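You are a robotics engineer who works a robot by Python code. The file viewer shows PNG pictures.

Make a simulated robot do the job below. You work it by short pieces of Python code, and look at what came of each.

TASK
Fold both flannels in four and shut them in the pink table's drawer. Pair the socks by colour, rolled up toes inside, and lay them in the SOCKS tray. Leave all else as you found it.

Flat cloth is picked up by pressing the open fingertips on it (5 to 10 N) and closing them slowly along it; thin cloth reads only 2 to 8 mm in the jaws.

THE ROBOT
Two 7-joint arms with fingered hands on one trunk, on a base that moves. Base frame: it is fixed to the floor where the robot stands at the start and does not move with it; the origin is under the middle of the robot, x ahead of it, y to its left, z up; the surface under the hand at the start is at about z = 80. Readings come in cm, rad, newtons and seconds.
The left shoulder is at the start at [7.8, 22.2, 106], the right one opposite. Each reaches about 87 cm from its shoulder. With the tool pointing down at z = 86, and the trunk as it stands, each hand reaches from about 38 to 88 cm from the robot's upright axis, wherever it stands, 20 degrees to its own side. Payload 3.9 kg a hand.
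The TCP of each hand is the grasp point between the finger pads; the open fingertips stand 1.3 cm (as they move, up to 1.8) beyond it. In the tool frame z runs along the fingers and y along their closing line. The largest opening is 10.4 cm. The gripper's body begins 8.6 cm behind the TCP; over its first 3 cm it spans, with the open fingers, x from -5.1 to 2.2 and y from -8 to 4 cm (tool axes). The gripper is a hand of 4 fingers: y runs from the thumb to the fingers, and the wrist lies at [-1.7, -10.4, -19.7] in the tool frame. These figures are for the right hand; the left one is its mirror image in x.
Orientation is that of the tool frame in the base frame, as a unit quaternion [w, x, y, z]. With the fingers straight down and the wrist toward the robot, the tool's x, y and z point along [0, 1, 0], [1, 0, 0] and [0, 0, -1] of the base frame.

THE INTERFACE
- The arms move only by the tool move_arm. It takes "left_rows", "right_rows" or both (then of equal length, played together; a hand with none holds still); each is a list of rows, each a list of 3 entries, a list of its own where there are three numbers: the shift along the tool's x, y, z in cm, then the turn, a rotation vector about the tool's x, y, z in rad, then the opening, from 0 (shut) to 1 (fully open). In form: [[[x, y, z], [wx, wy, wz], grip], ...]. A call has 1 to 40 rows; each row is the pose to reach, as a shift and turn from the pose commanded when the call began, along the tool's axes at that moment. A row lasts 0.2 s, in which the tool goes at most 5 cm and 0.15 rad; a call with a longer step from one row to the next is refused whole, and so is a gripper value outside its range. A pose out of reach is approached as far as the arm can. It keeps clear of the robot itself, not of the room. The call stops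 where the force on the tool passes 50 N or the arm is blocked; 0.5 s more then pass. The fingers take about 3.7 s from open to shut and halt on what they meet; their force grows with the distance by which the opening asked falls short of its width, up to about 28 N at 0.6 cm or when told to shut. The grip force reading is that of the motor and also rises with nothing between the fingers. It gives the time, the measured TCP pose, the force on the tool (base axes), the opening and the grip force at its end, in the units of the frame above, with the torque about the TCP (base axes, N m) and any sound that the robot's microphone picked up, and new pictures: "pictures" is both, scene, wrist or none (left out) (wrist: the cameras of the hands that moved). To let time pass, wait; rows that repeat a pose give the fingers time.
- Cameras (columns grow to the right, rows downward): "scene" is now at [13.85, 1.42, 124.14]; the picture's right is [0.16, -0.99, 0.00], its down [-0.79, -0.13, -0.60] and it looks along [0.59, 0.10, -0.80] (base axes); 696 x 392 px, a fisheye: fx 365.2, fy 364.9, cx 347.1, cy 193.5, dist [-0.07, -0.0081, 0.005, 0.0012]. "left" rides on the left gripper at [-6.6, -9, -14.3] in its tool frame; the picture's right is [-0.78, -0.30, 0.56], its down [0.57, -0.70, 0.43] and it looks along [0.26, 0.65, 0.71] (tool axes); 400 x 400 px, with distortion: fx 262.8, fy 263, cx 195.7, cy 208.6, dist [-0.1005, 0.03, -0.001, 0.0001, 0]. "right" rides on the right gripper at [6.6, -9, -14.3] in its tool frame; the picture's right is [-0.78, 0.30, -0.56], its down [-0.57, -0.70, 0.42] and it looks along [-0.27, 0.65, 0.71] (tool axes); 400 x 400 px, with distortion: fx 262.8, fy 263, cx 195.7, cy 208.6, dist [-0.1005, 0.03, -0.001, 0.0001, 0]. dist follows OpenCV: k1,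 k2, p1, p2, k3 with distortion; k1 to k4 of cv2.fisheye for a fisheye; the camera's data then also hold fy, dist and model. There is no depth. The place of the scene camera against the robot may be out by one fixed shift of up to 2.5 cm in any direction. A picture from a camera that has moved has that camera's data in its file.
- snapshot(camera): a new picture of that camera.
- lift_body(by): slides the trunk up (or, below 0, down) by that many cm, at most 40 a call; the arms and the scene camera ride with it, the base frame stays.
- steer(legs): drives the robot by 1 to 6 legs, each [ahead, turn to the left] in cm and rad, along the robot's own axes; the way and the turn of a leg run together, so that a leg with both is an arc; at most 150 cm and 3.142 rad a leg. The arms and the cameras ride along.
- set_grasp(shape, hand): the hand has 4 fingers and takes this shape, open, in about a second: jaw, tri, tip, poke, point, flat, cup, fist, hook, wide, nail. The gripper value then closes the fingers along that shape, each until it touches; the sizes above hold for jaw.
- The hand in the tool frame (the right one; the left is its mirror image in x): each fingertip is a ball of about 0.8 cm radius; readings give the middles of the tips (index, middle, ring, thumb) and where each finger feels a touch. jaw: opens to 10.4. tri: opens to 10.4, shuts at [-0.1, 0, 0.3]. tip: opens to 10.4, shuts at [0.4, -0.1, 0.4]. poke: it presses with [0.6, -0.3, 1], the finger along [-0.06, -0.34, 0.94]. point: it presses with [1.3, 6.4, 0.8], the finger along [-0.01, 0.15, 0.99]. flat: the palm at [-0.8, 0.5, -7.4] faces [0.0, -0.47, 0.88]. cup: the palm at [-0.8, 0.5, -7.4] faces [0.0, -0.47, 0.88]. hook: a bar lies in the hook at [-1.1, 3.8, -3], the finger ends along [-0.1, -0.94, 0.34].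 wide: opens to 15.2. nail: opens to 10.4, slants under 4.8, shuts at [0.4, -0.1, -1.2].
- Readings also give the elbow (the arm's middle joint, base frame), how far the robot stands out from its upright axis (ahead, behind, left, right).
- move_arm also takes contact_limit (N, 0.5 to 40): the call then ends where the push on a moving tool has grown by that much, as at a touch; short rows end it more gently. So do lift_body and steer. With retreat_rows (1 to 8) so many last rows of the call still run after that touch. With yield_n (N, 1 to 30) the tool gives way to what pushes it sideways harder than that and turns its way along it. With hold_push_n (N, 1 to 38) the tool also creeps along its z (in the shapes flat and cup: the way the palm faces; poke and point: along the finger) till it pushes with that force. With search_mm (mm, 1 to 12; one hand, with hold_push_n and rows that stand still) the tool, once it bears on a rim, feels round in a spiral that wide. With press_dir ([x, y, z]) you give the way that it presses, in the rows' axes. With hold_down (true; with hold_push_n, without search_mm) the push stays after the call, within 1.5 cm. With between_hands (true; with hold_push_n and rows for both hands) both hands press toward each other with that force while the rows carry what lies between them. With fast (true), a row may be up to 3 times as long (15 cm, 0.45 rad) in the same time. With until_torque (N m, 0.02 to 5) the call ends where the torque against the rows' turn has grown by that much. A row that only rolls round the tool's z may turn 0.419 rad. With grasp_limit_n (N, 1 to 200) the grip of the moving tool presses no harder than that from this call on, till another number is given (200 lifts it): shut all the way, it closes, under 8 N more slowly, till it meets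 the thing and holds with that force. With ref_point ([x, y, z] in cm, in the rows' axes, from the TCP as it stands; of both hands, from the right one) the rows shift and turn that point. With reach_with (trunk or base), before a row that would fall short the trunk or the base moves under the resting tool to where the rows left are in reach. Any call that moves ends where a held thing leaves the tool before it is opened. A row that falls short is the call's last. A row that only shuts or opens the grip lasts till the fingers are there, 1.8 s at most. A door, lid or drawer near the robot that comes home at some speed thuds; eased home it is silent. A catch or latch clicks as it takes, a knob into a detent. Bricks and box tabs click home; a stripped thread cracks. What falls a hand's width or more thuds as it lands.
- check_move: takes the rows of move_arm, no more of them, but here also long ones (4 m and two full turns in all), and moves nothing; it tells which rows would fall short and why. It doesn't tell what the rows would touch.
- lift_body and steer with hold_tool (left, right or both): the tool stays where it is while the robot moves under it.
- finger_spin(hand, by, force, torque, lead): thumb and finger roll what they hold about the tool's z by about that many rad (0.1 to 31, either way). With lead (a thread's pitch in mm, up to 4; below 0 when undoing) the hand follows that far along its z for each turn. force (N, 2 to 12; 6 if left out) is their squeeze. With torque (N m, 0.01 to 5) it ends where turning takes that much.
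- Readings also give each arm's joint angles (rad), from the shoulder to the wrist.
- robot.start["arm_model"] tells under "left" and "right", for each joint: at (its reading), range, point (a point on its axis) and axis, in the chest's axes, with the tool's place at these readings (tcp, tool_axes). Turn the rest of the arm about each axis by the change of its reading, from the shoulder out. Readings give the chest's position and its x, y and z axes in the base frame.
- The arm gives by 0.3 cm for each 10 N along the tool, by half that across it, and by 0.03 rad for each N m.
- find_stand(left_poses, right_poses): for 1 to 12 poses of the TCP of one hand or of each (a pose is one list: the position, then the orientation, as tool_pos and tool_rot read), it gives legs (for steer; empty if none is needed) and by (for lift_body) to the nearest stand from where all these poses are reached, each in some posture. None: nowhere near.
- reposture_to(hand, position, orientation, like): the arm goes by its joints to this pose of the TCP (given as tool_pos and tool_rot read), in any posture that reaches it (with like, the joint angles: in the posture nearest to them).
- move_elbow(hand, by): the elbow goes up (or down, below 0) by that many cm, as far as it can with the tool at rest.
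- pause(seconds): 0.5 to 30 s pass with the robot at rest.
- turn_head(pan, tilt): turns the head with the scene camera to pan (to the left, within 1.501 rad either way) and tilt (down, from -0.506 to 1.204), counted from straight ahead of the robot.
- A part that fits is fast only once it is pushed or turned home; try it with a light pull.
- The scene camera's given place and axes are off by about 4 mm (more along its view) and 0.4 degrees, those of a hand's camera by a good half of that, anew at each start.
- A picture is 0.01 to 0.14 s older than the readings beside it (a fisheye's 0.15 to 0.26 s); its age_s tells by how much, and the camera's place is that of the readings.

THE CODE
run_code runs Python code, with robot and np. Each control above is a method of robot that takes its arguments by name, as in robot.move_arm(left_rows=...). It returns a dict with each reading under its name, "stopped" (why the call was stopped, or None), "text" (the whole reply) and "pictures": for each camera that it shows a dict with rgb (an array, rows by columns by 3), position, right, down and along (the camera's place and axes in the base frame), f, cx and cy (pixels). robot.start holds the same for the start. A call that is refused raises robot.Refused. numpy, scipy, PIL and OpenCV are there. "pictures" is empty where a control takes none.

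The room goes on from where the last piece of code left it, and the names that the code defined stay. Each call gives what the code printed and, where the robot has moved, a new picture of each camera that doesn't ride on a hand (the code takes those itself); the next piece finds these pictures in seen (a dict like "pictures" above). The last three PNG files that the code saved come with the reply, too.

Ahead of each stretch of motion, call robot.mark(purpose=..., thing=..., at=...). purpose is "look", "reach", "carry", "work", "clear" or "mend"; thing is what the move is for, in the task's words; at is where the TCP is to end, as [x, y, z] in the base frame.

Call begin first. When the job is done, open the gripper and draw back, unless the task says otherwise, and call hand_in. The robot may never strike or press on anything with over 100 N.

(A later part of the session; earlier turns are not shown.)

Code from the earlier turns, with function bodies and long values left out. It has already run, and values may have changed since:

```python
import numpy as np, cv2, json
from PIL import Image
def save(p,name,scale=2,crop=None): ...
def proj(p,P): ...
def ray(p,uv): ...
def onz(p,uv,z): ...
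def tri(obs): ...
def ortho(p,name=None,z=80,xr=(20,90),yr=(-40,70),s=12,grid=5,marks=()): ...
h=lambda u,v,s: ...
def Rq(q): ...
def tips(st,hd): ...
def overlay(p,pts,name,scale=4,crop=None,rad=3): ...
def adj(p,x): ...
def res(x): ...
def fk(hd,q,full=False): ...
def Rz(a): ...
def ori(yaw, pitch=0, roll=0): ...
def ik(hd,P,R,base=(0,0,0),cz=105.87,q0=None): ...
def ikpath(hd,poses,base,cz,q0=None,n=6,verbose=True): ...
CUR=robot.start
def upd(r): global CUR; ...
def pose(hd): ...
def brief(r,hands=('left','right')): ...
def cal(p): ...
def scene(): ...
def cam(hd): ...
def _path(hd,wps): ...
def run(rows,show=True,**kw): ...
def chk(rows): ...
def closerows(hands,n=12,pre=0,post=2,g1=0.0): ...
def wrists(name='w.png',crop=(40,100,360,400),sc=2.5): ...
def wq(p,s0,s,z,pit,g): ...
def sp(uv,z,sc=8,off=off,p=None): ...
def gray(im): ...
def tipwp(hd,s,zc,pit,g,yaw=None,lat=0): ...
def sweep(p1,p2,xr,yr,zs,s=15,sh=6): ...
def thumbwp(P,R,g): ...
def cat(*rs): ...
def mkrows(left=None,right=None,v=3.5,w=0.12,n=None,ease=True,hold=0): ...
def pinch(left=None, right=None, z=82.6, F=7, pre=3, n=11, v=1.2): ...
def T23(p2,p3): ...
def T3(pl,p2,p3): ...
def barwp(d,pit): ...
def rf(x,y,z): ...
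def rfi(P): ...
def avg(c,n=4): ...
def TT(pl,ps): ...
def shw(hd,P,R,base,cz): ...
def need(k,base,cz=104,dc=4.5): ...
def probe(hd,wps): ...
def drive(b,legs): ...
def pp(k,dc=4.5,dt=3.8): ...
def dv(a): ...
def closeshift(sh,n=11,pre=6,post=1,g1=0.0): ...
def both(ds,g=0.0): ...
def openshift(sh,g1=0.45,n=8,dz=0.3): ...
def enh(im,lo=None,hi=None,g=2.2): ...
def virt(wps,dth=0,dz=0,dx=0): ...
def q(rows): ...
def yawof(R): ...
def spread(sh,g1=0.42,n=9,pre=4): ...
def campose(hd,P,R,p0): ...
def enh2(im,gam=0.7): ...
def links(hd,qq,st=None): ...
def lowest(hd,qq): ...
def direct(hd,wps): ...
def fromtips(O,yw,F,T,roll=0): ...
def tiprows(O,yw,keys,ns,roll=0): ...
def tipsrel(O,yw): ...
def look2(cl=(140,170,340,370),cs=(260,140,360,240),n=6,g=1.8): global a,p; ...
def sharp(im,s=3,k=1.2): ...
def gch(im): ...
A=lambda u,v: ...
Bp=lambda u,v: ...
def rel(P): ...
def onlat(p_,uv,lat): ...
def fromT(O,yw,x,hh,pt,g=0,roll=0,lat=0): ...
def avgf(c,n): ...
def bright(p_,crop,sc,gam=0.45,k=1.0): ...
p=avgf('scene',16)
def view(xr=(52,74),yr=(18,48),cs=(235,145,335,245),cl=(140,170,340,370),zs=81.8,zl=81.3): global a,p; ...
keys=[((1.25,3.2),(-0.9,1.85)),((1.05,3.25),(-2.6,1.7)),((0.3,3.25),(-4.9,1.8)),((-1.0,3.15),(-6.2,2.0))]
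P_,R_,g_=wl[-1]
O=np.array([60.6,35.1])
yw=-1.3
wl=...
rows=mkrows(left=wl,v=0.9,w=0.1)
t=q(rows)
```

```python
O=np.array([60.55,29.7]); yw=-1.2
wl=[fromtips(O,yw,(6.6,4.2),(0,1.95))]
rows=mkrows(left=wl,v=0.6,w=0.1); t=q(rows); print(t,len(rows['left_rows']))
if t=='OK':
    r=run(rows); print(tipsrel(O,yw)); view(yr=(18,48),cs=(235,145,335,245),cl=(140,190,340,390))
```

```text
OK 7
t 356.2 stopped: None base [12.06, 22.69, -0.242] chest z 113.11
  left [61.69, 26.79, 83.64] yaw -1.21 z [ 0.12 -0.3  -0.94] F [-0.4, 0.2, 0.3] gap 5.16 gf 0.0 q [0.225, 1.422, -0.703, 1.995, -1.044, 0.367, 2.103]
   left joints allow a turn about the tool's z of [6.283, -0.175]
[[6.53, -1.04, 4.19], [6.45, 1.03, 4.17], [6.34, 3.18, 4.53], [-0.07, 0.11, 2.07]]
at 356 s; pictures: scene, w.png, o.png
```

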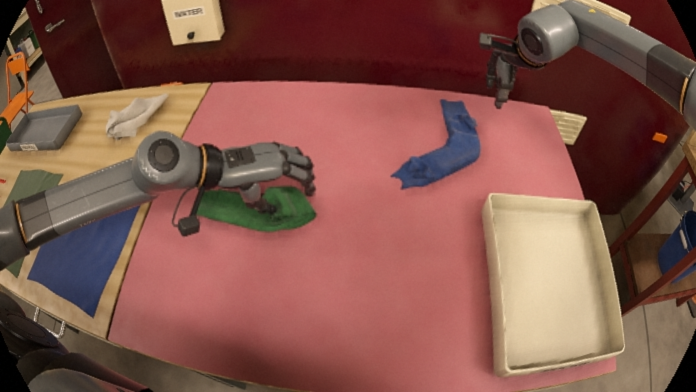

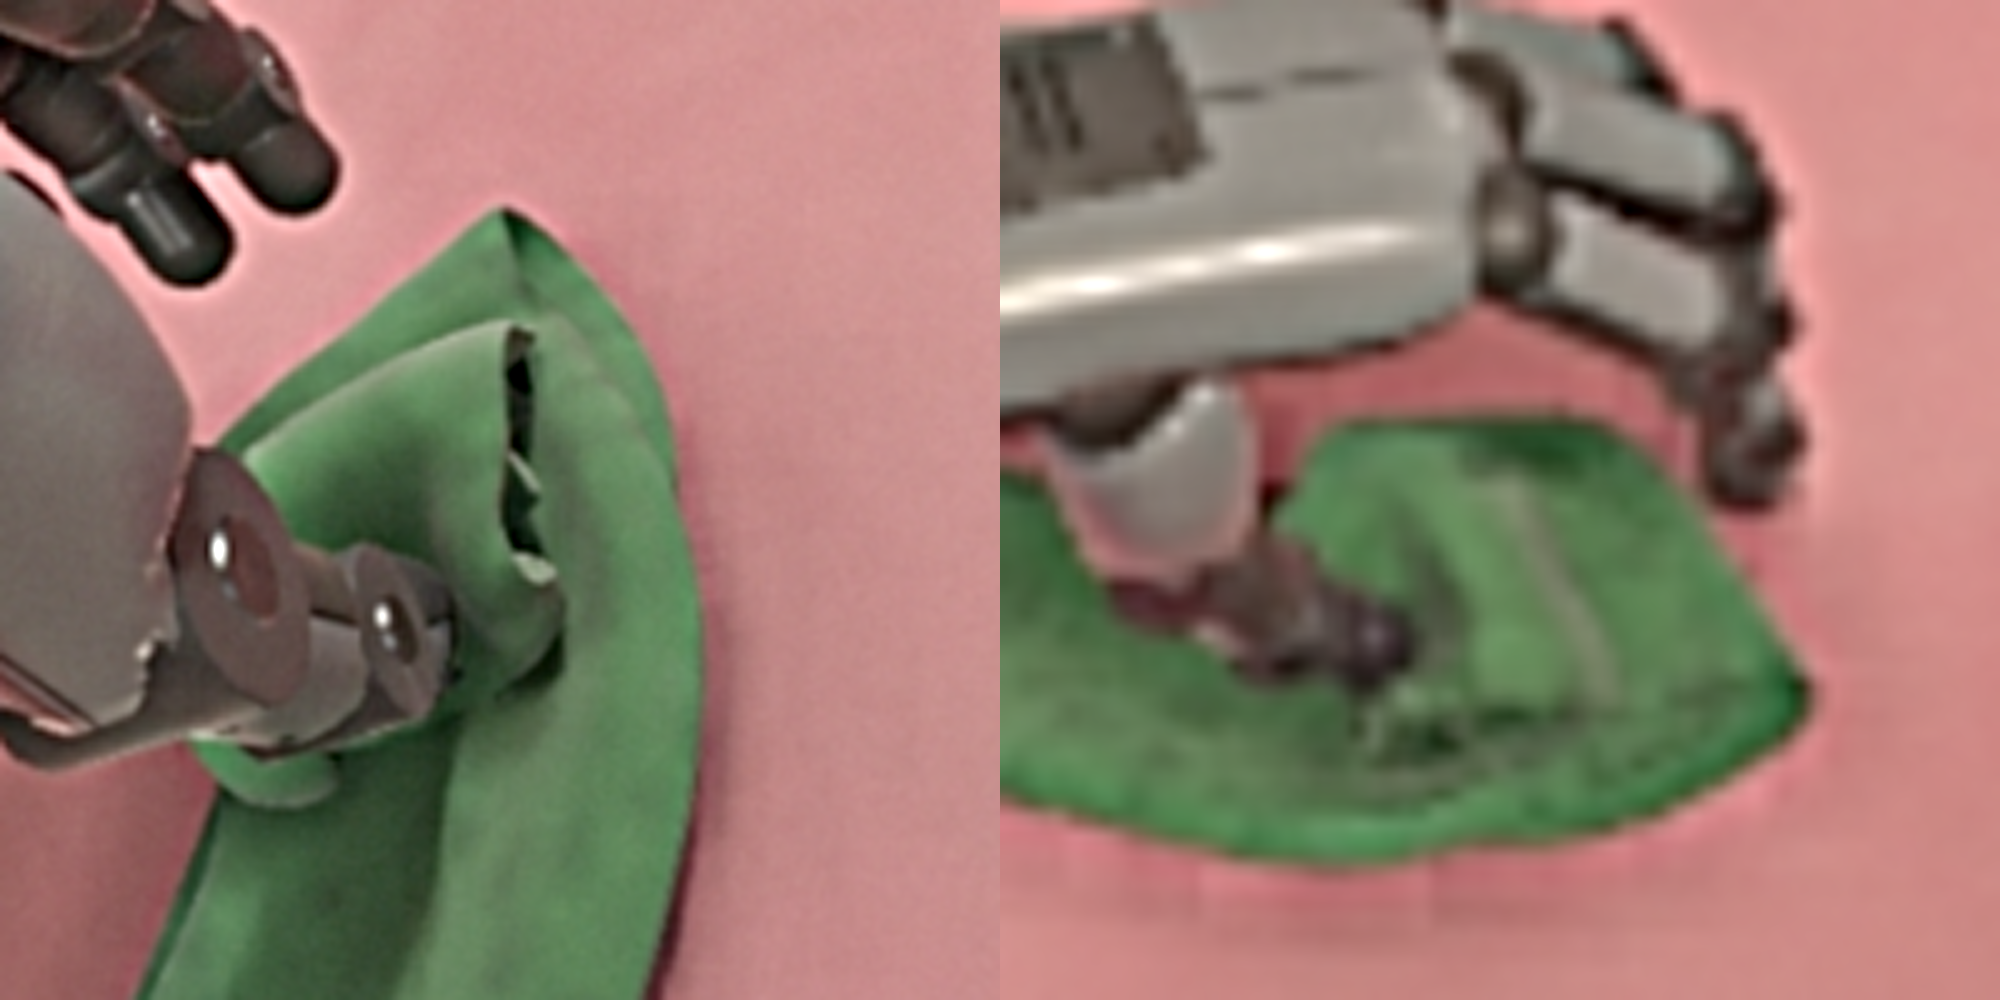

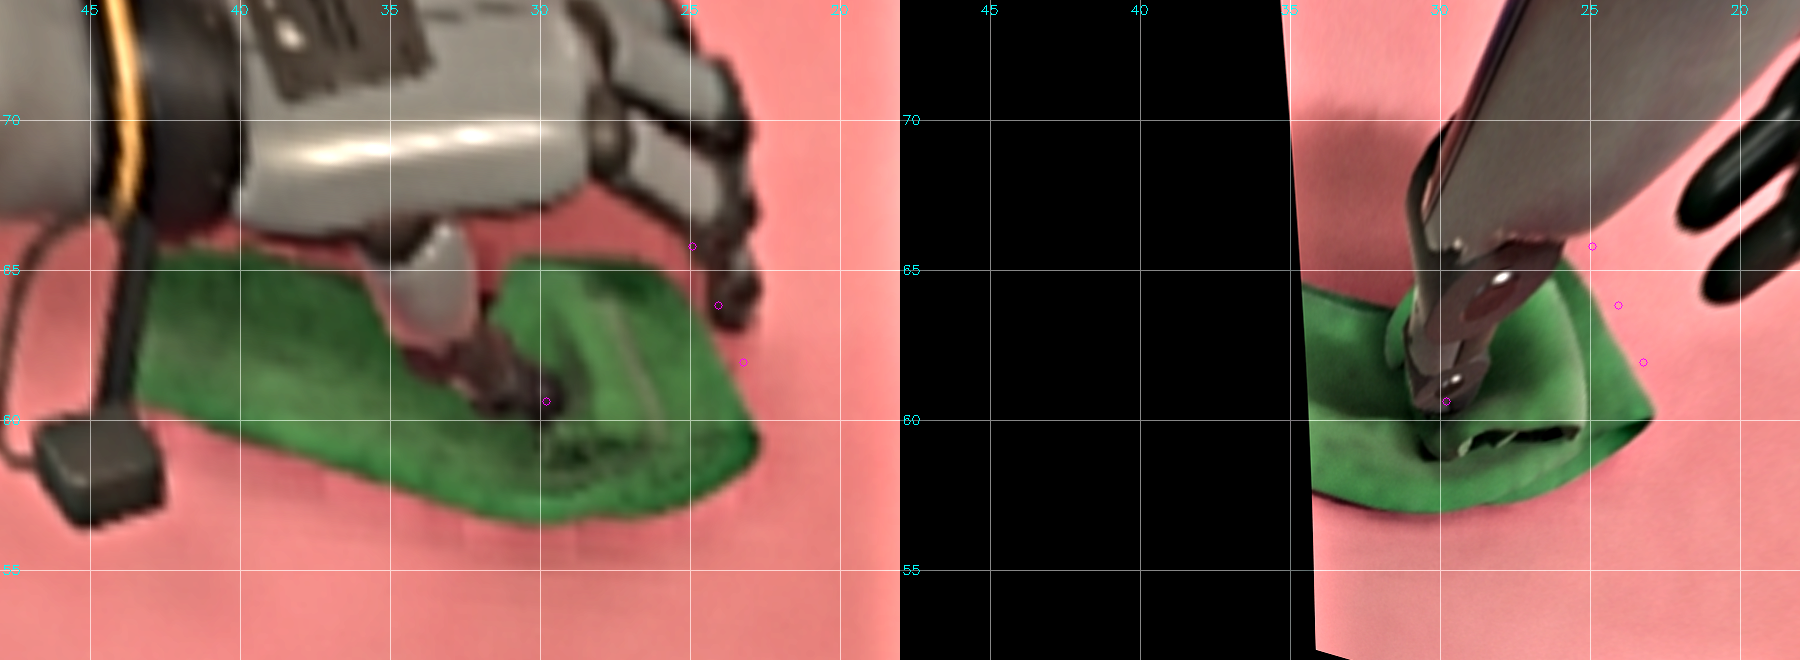

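```python
O=np.array([60.35,29.65]); yw=-1.26
N0,N1=np.array([59.75,22.85]),np.array([65.1,25.9])
def nosef(lat):
    f0,l0=(N0-O)@dv(yw),(N0-O)@dv(yw+np.pi/2); f1,l1=(N1-O)@dv(yw),(N1-O)@dv(yw+np.pi/2)
    return f0+(f1-f0)*(lat-l0)/(l1-l0),l0,l1
print(nosef(-1),nosef(1.1),nosef(3.2))
wl=[fromtips(O,yw,(7.5,3.0),(0,1.95),-0.04),fromtips(O,yw,(7.5,0.9),(0,1.9),-0.08)]
rows=mkrows(left=wl,v=0.8,w=0.1); t=q(rows); print(t,len(rows['left_rows']))
if t=='OK':
    robot.mark(purpose='reach',thing='green socks',at=[*map(float,wl[-1][0].round(1))])
    r=run(rows); print(tipsrel(O,yw)); view(yr=(16,46),cs=(240,150,340,250),cl=(140,180,340,380),zs=81.4,zl=80.9)
```

```text
(np.float64(5.943450003589926), np.float64(-2.650809181926677), np.float64(3.375615716136358)) (np.float64(5.501681340196666), np.float64(-2.650809181926677), np.float64(3.375615716136358)) (np.float64(5.059912676803406), np.float64(-2.650809181926677), np.float64(3.375615716136358))
OK 8
t 358.3 stopped: None base [12.06, 22.69, -0.242] chest z 113.11
  left [61.53, 26.03, 81.98] yaw -1.25 z [-0.12  0.1  -0.99] F [-0.5, 0.3, 0.6] gap 5.94 gf 0.0 q [0.805, 1.295, -1.047, 1.833, -1.478, 0.878, 2.735]
   left_touch [None, [1.61, 3.55, 1.32], None, None]
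   left joints allow a turn about the tool's z of [5.934, -0.175]
[[7.41, -0.96, 0.91], [7.4, 1.1, 0.8], [7.45, 3.33, 0.88], [0.09, -0.06, 2.04]]
at 358 s; pictures: scene, w.png, o.png
```

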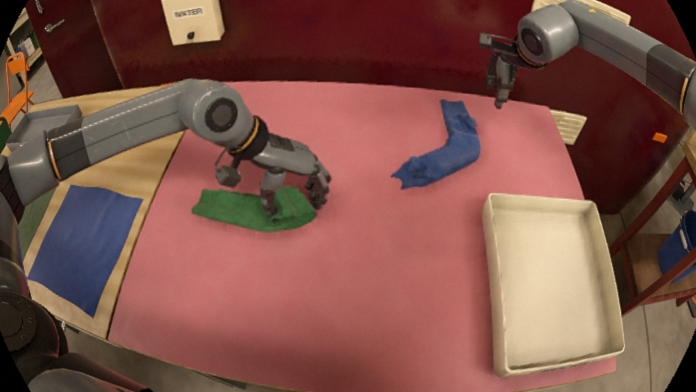

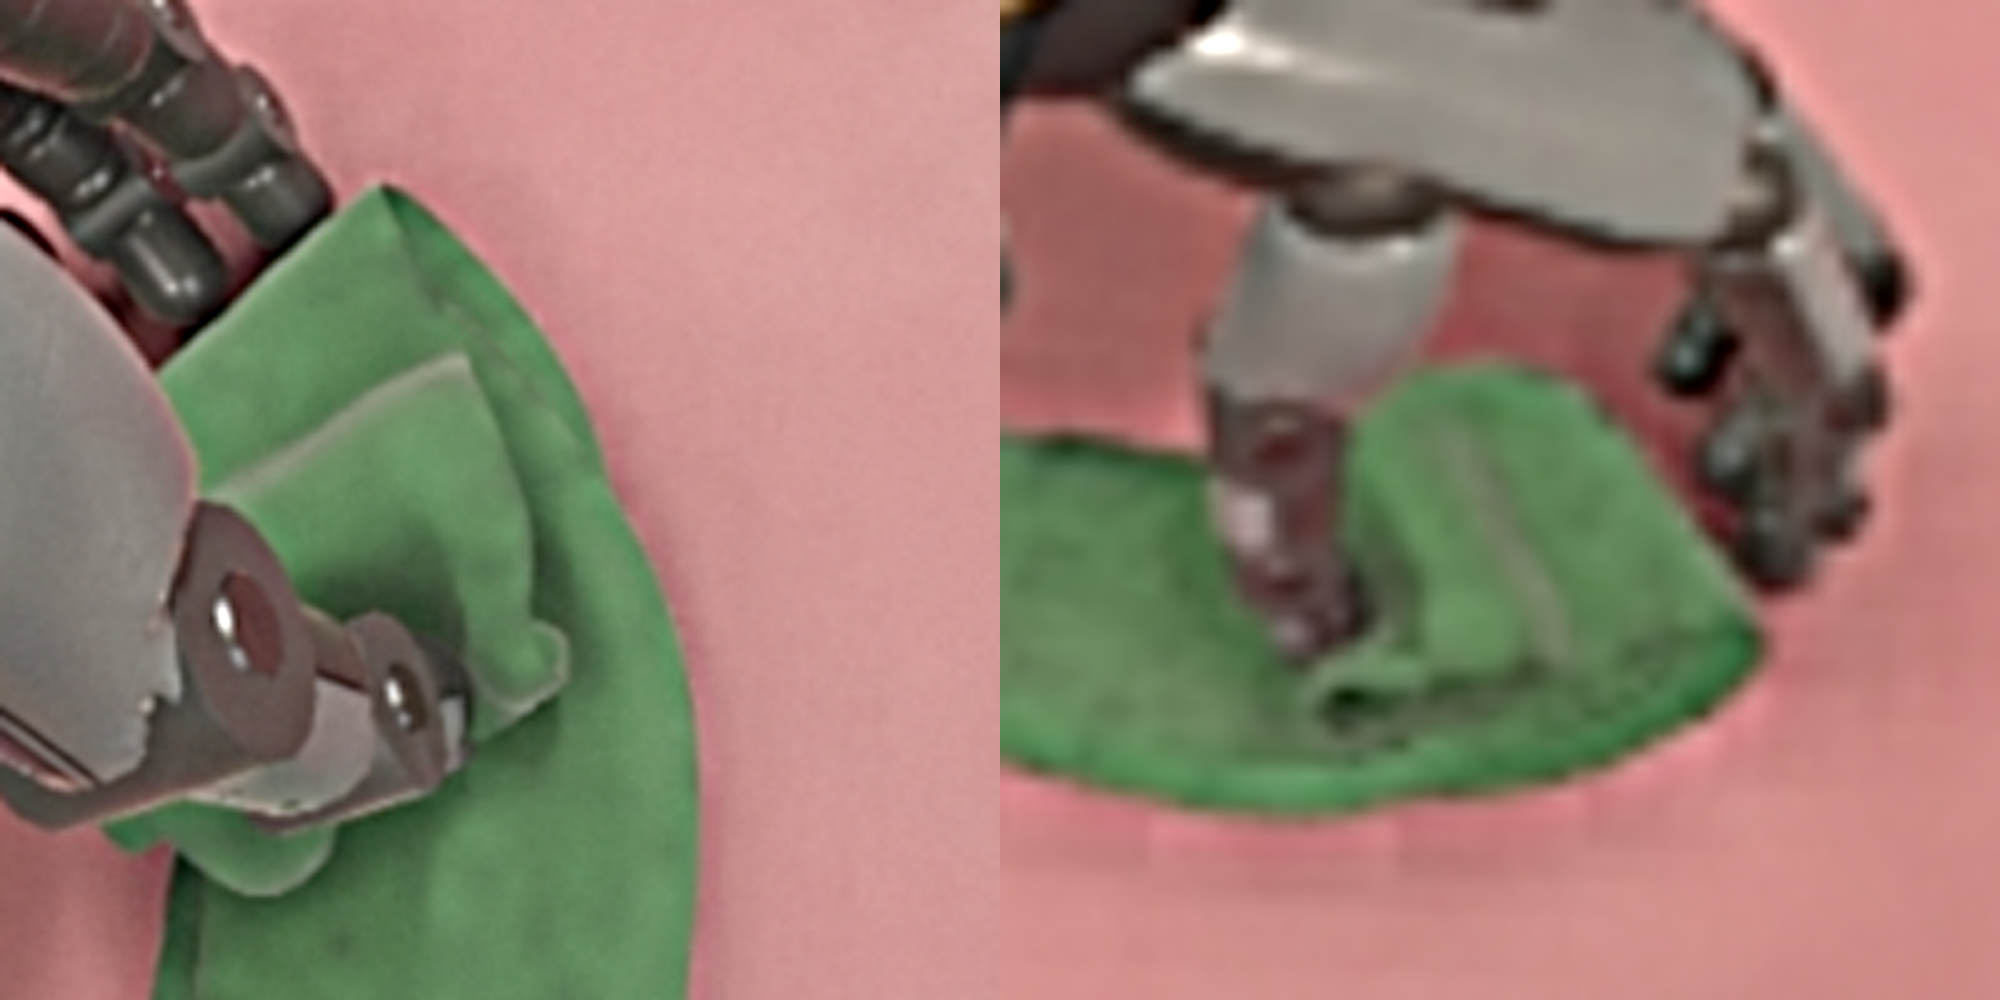

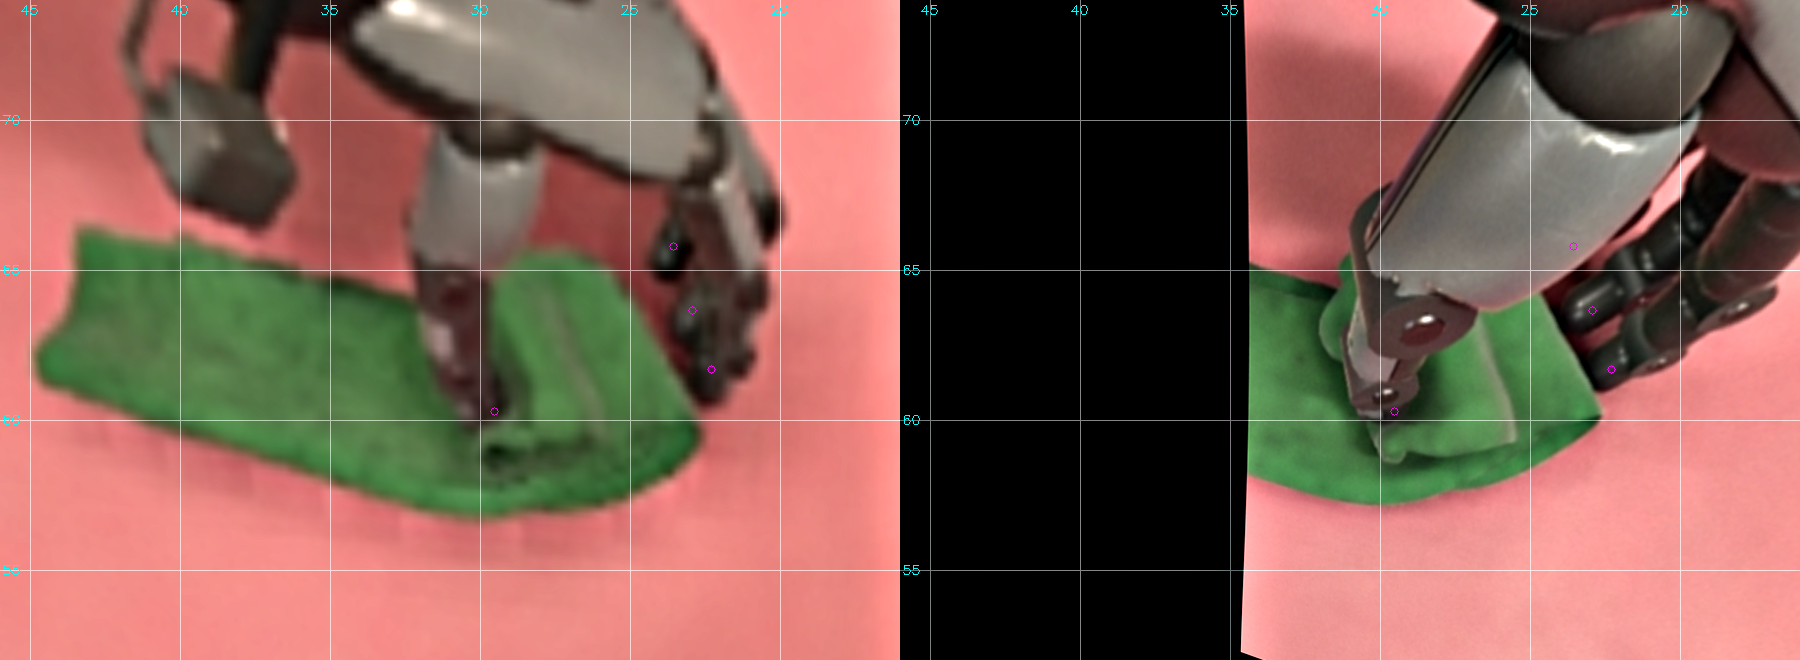

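```python
keys=[((7.5,0.9),(0,1.9)),((6.2,0.88),(0,1.65)),((5.6,1.45),(0,1.6)),((5.1,2.4),(0,1.6)),((4.3,3.3),(0,1.6))]
wl=tiprows(O,yw,keys,[3,2,3,3],-0.08); wl.append(wl[-1])
rows=direct('left',wl); t=q(rows); print(t,[x[2] for x in rows['left_rows']],[round(x[1][0],2) for x in rows['left_rows']])
if t=='OK':
    robot.mark(purpose='work',thing='green socks',at=[*map(float,wl[-1][0].round(1))])
    r=run(rows); print(tipsrel(O,yw)); view(yr=(16,46),cs=(240,150,340,250),cl=(140,180,340,380),zs=81.4,zl=80.9)
```

```text
OK [0.527, 0.484, 0.442, 0.41, 0.38, 0.364, 0.35, 0.338, 0.318, 0.301, 0.286, 0.286] [-0.01, -0.01, -0.01, -0.06, -0.11, -0.17, -0.23, -0.29, -0.36, -0.43, -0.51, -0.51]
t 361.0 stopped: None base [12.06, 22.69, -0.242] chest z 113.11
  left [60.99, 27.78, 83.03] yaw -1.29 z [ 0.04 -0.37 -0.93] F [-0.6, 0.0, 0.4] gap 2.85 gf 0.1 q [0.129, 1.367, -0.635, 1.936, -0.833, 0.497, 1.852]
   left joints allow a turn about the tool's z of [5.76, -0.349]
[[4.19, -0.85, 3.39], [4.25, 1.13, 3.22], [4.2, 3.13, 3.43], [-0.11, 0.02, 1.67]]
at 361 s; pictures: scene, w.png, o.png
```

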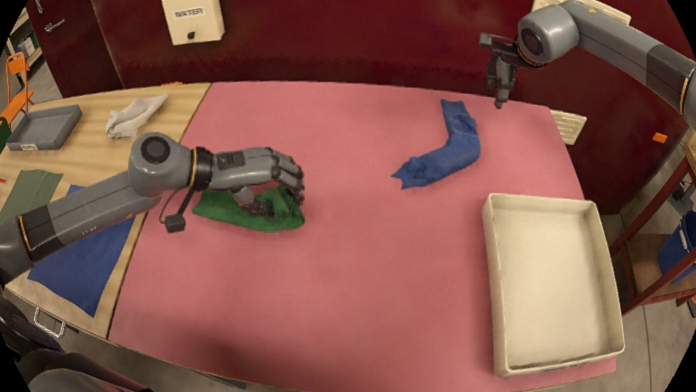

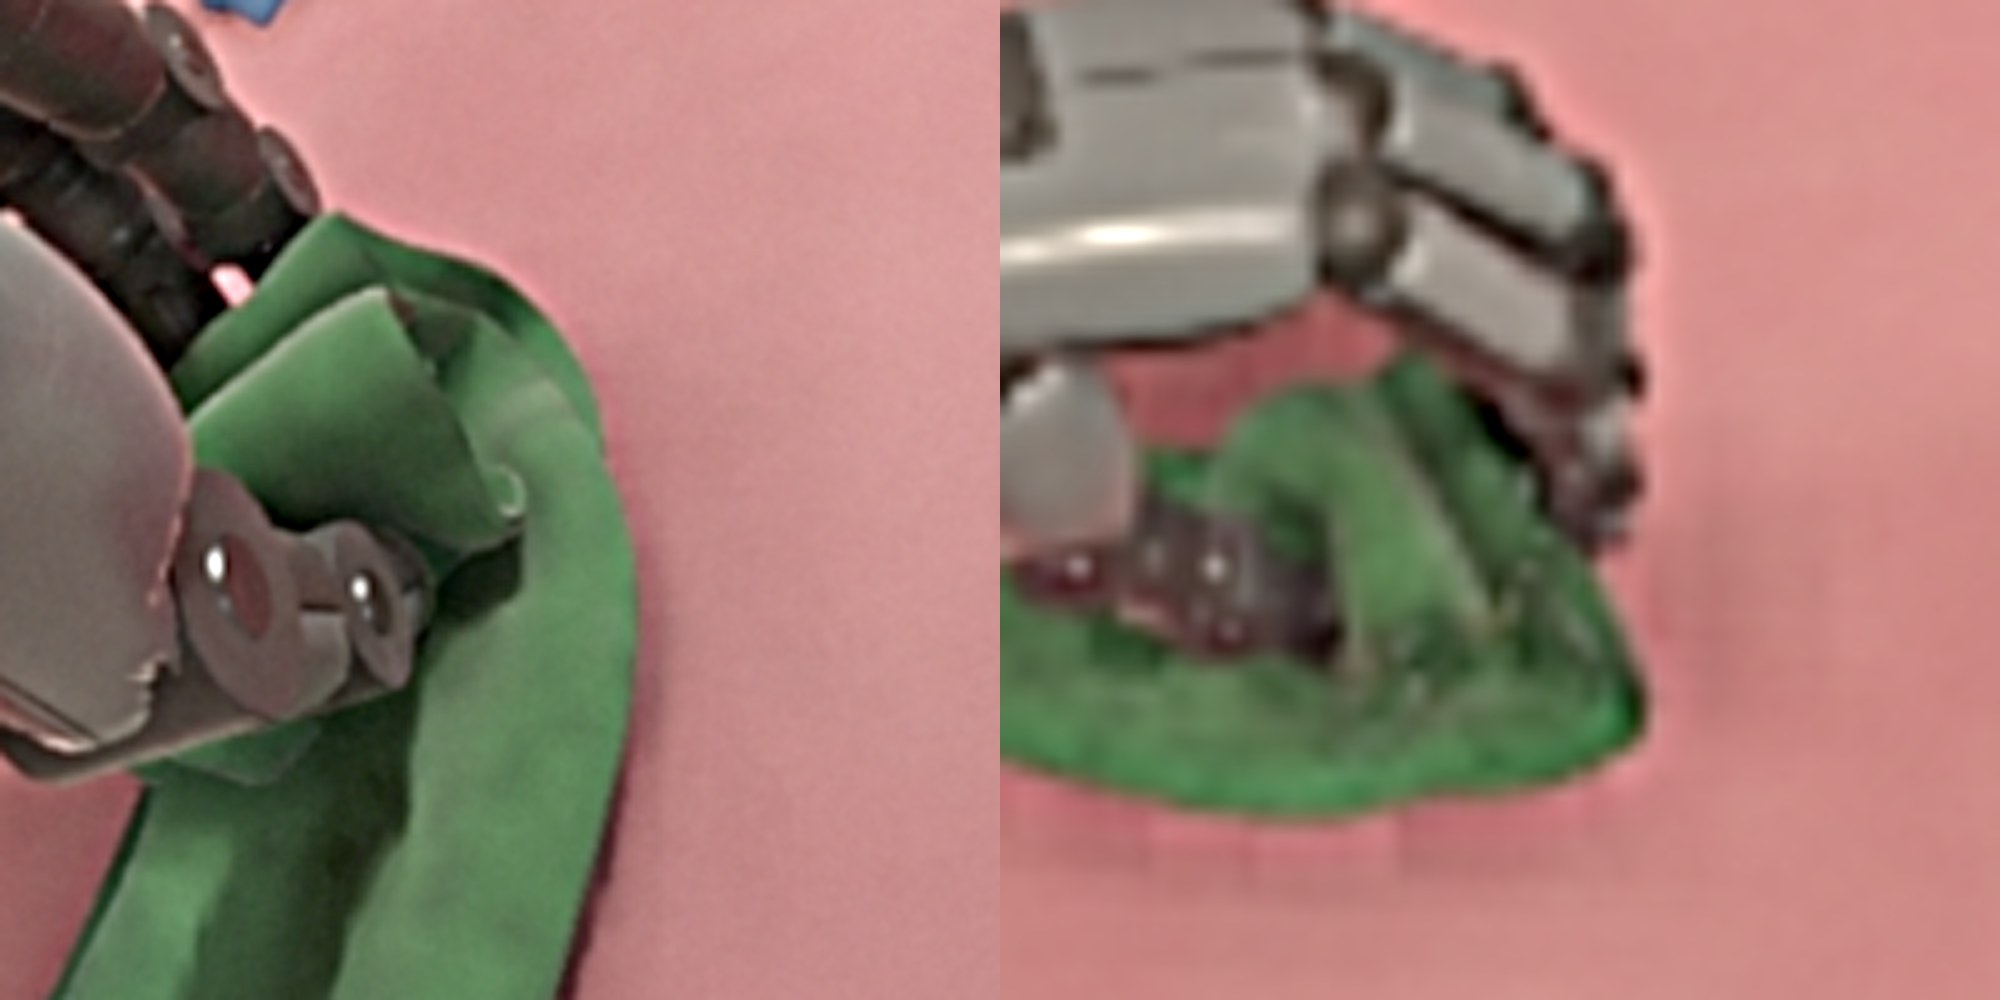

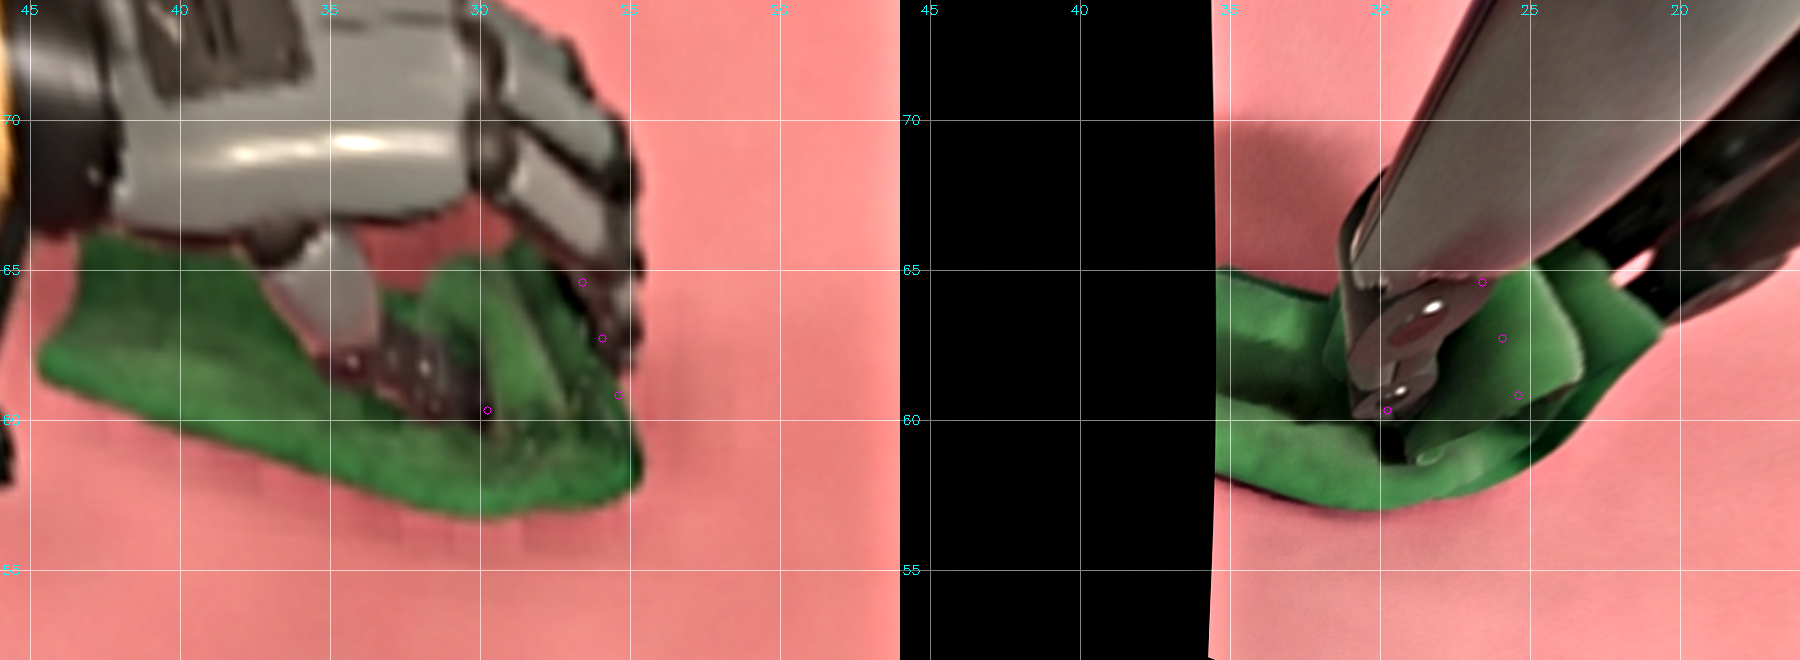

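```python
keys=[((4.3,3.3),(0,1.6)),((4.0,3.25),(-1.1,2.2)),((3.8,3.15),(-0.7,3.3)),((3.7,3.05),(1.2,3.05))]
wl=tiprows(O,yw,keys,[3,3,5],-0.08)
P_,R_,g_=wl[-1]; wl+=[(P_+0.15*R_[:,1],R_,0.04),(P_+0.2*R_[:,1],R_,0.0),(P_+0.2*R_[:,1],R_,0.0)]
rows=direct('left',wl); t=q(rows); print(t,[x[2] for x in rows['left_rows']],[round(x[1][0],2) for x in rows['left_rows']])
if t=='OK':
    robot.mark(purpose='work',thing='green socks',at=[*map(float,wl[-1][0].round(1))])
    r=run(rows,grasp_limit_n=9); print(tipsrel(O,yw)); view(yr=(16,46),cs=(240,150,340,250),cl=(140,180,340,380),zs=81.4,zl=80.9)
```

```text
OK [0.303, 0.322, 0.342, 0.317, 0.294, 0.274, 0.236, 0.197, 0.159, 0.12, 0.082, 0.04, 0.0, 0.0] [0.06, 0.12, 0.17, 0.24, 0.32, 0.41, 0.41, 0.4, 0.39, 0.39, 0.38, 0.38, 0.38, 0.38]
t 364.1 stopped: None base [12.06, 22.69, -0.242] chest z 113.11
  left [61.13, 27.15, 83.56] yaw -1.26 z [-0.07 -0.03 -1.  ] F [-0.4, 0.0, 0.0] gap 1.2 gf 8.5 q [0.684, 1.417, -0.983, 1.911, -1.321, 0.724, 2.573]
   left joints allow a turn about the tool's z of [5.76, -0.175]
[[3.92, -0.8, 3.02], [4.01, 1.05, 2.87], [3.46, 3.02, 3.09], [1.4, -0.05, 3.29]]
at 364 s; pictures: scene, w.png, o.png
```

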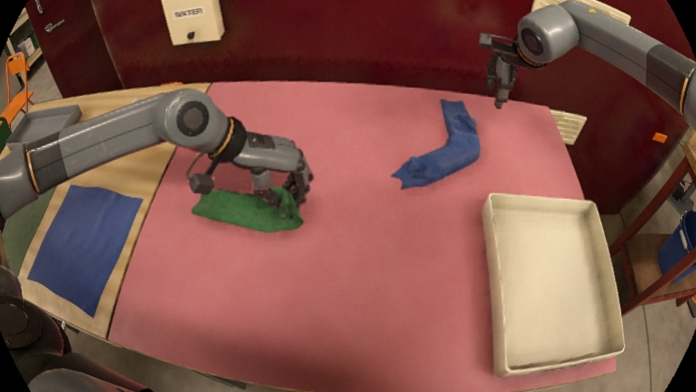

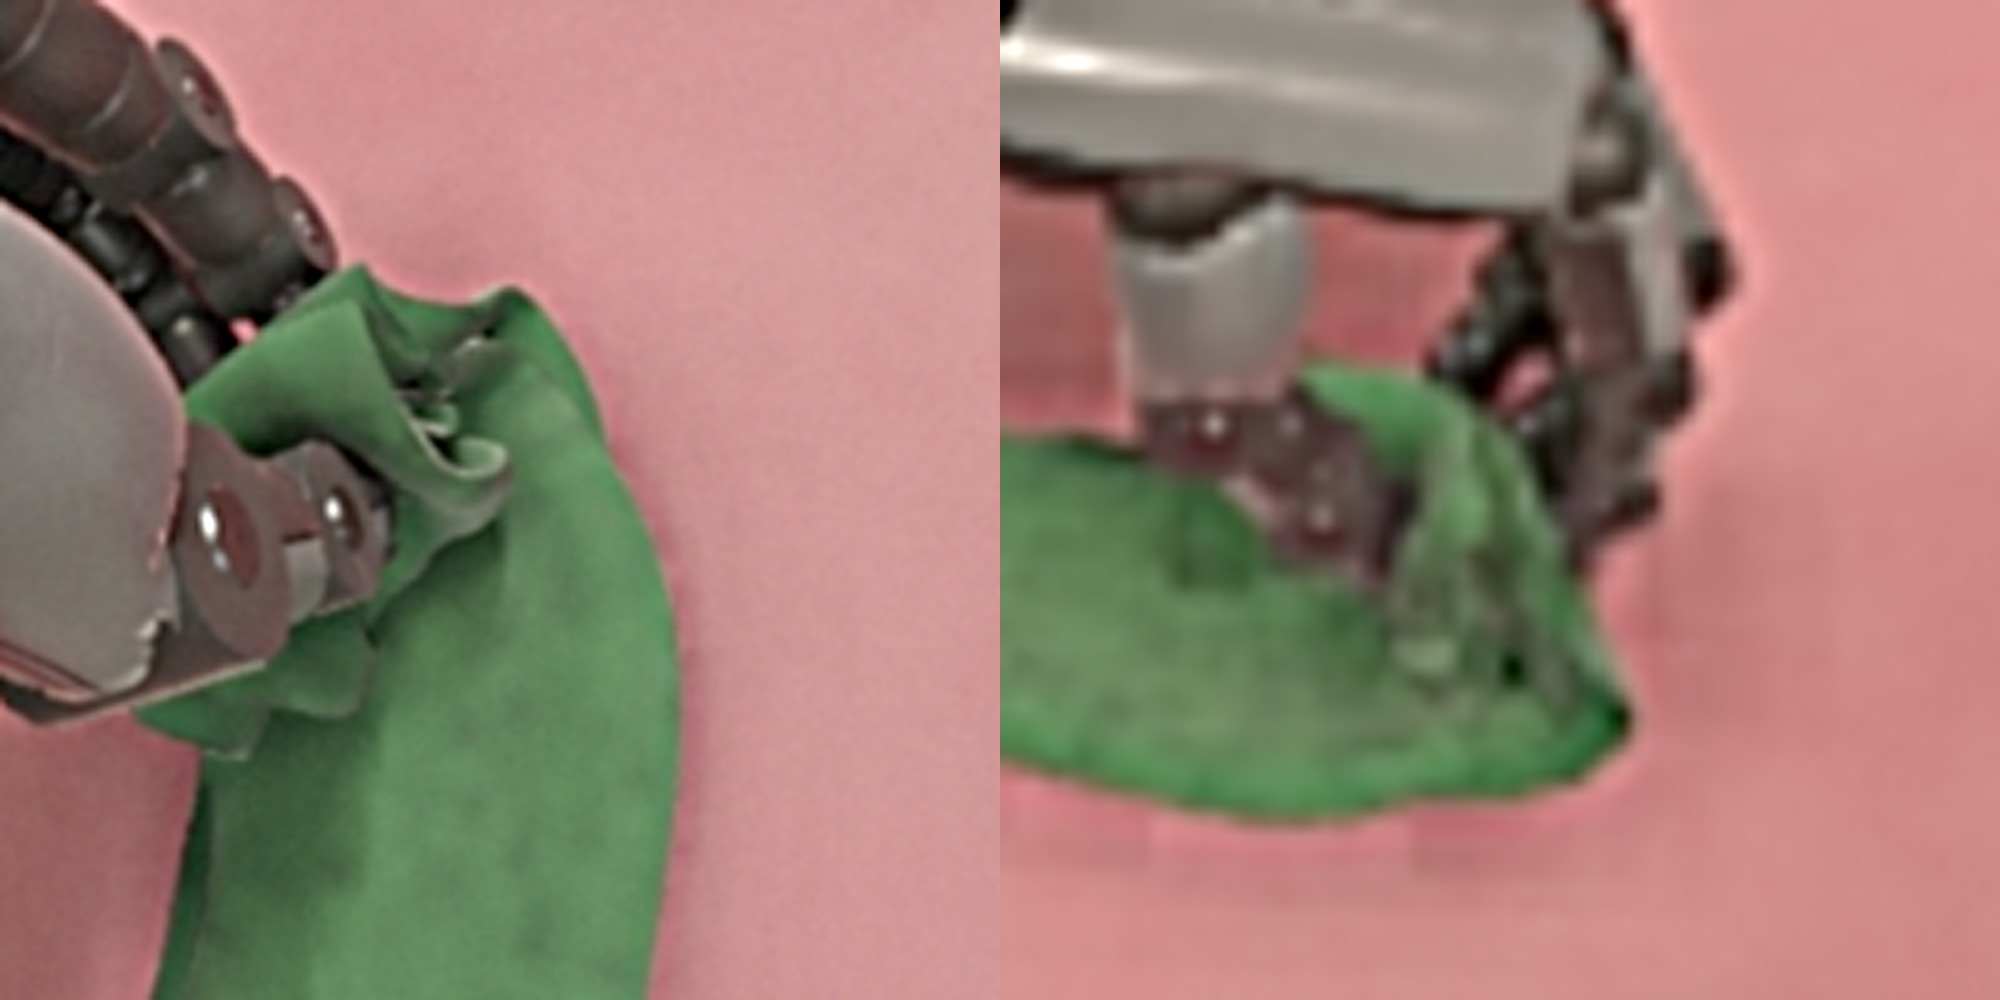

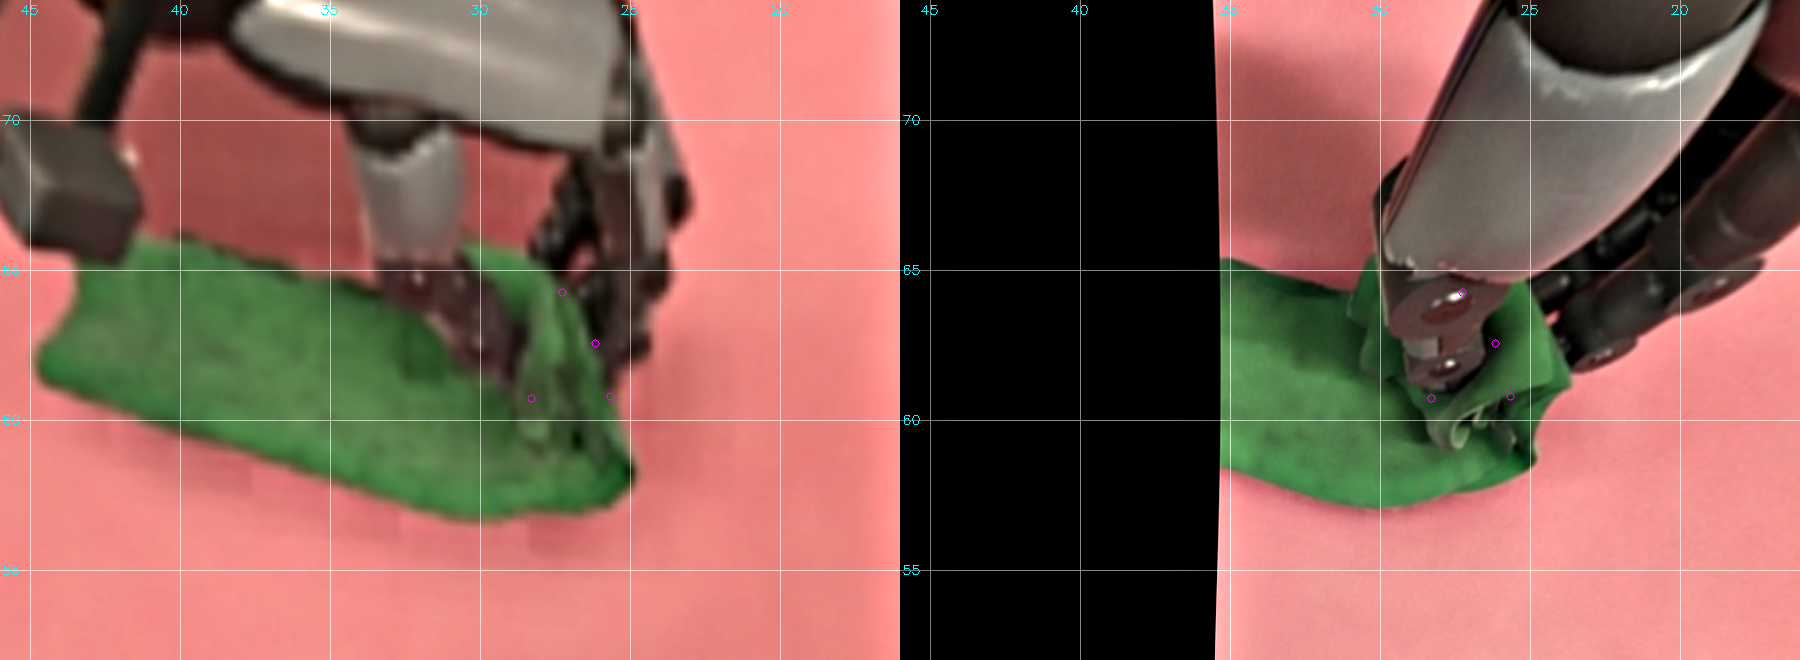

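```python
print(brief(CUR) if callable(brief) else None)
```

```text
t 364.1 stopped: None base [12.06, 22.69, -0.242] chest z 113.11
  left [61.13, 27.15, 83.56] yaw -1.26 z [-0.07 -0.03 -1.  ] F [-0.4, 0.0, 0.0] gap 1.2 gf 8.5 q [0.684, 1.417, -0.983, 1.911, -1.321, 0.724, 2.573]
  right [76.99, -11.96, 91.99] yaw -0.25 z [ 0. -0. -1.] F [-0.1, 0.1, -0.2] gap 4.26 gf 0.1 q [1.63, 1.005, -1.723, 1.232, -1.634, 0.791, -2.45]
   left joints allow a turn about the tool's z of [5.76, -0.175]
None
at 364 s; pictures: none, as the robot has not moved
```

```python
view(); Image.fromarray(p['rgb']).resize((1392,784),Image.LANCZOS).save('s.png'); print(tips(CUR,'left').round(2))
```

```text
[[60.79 25.67 83.22]
 [62.58 26.16 83.07]
 [64.28 27.28 83.29]
 [60.73 28.3  83.49]]
at 364 s; pictures: w.png, o.png, s.png
```

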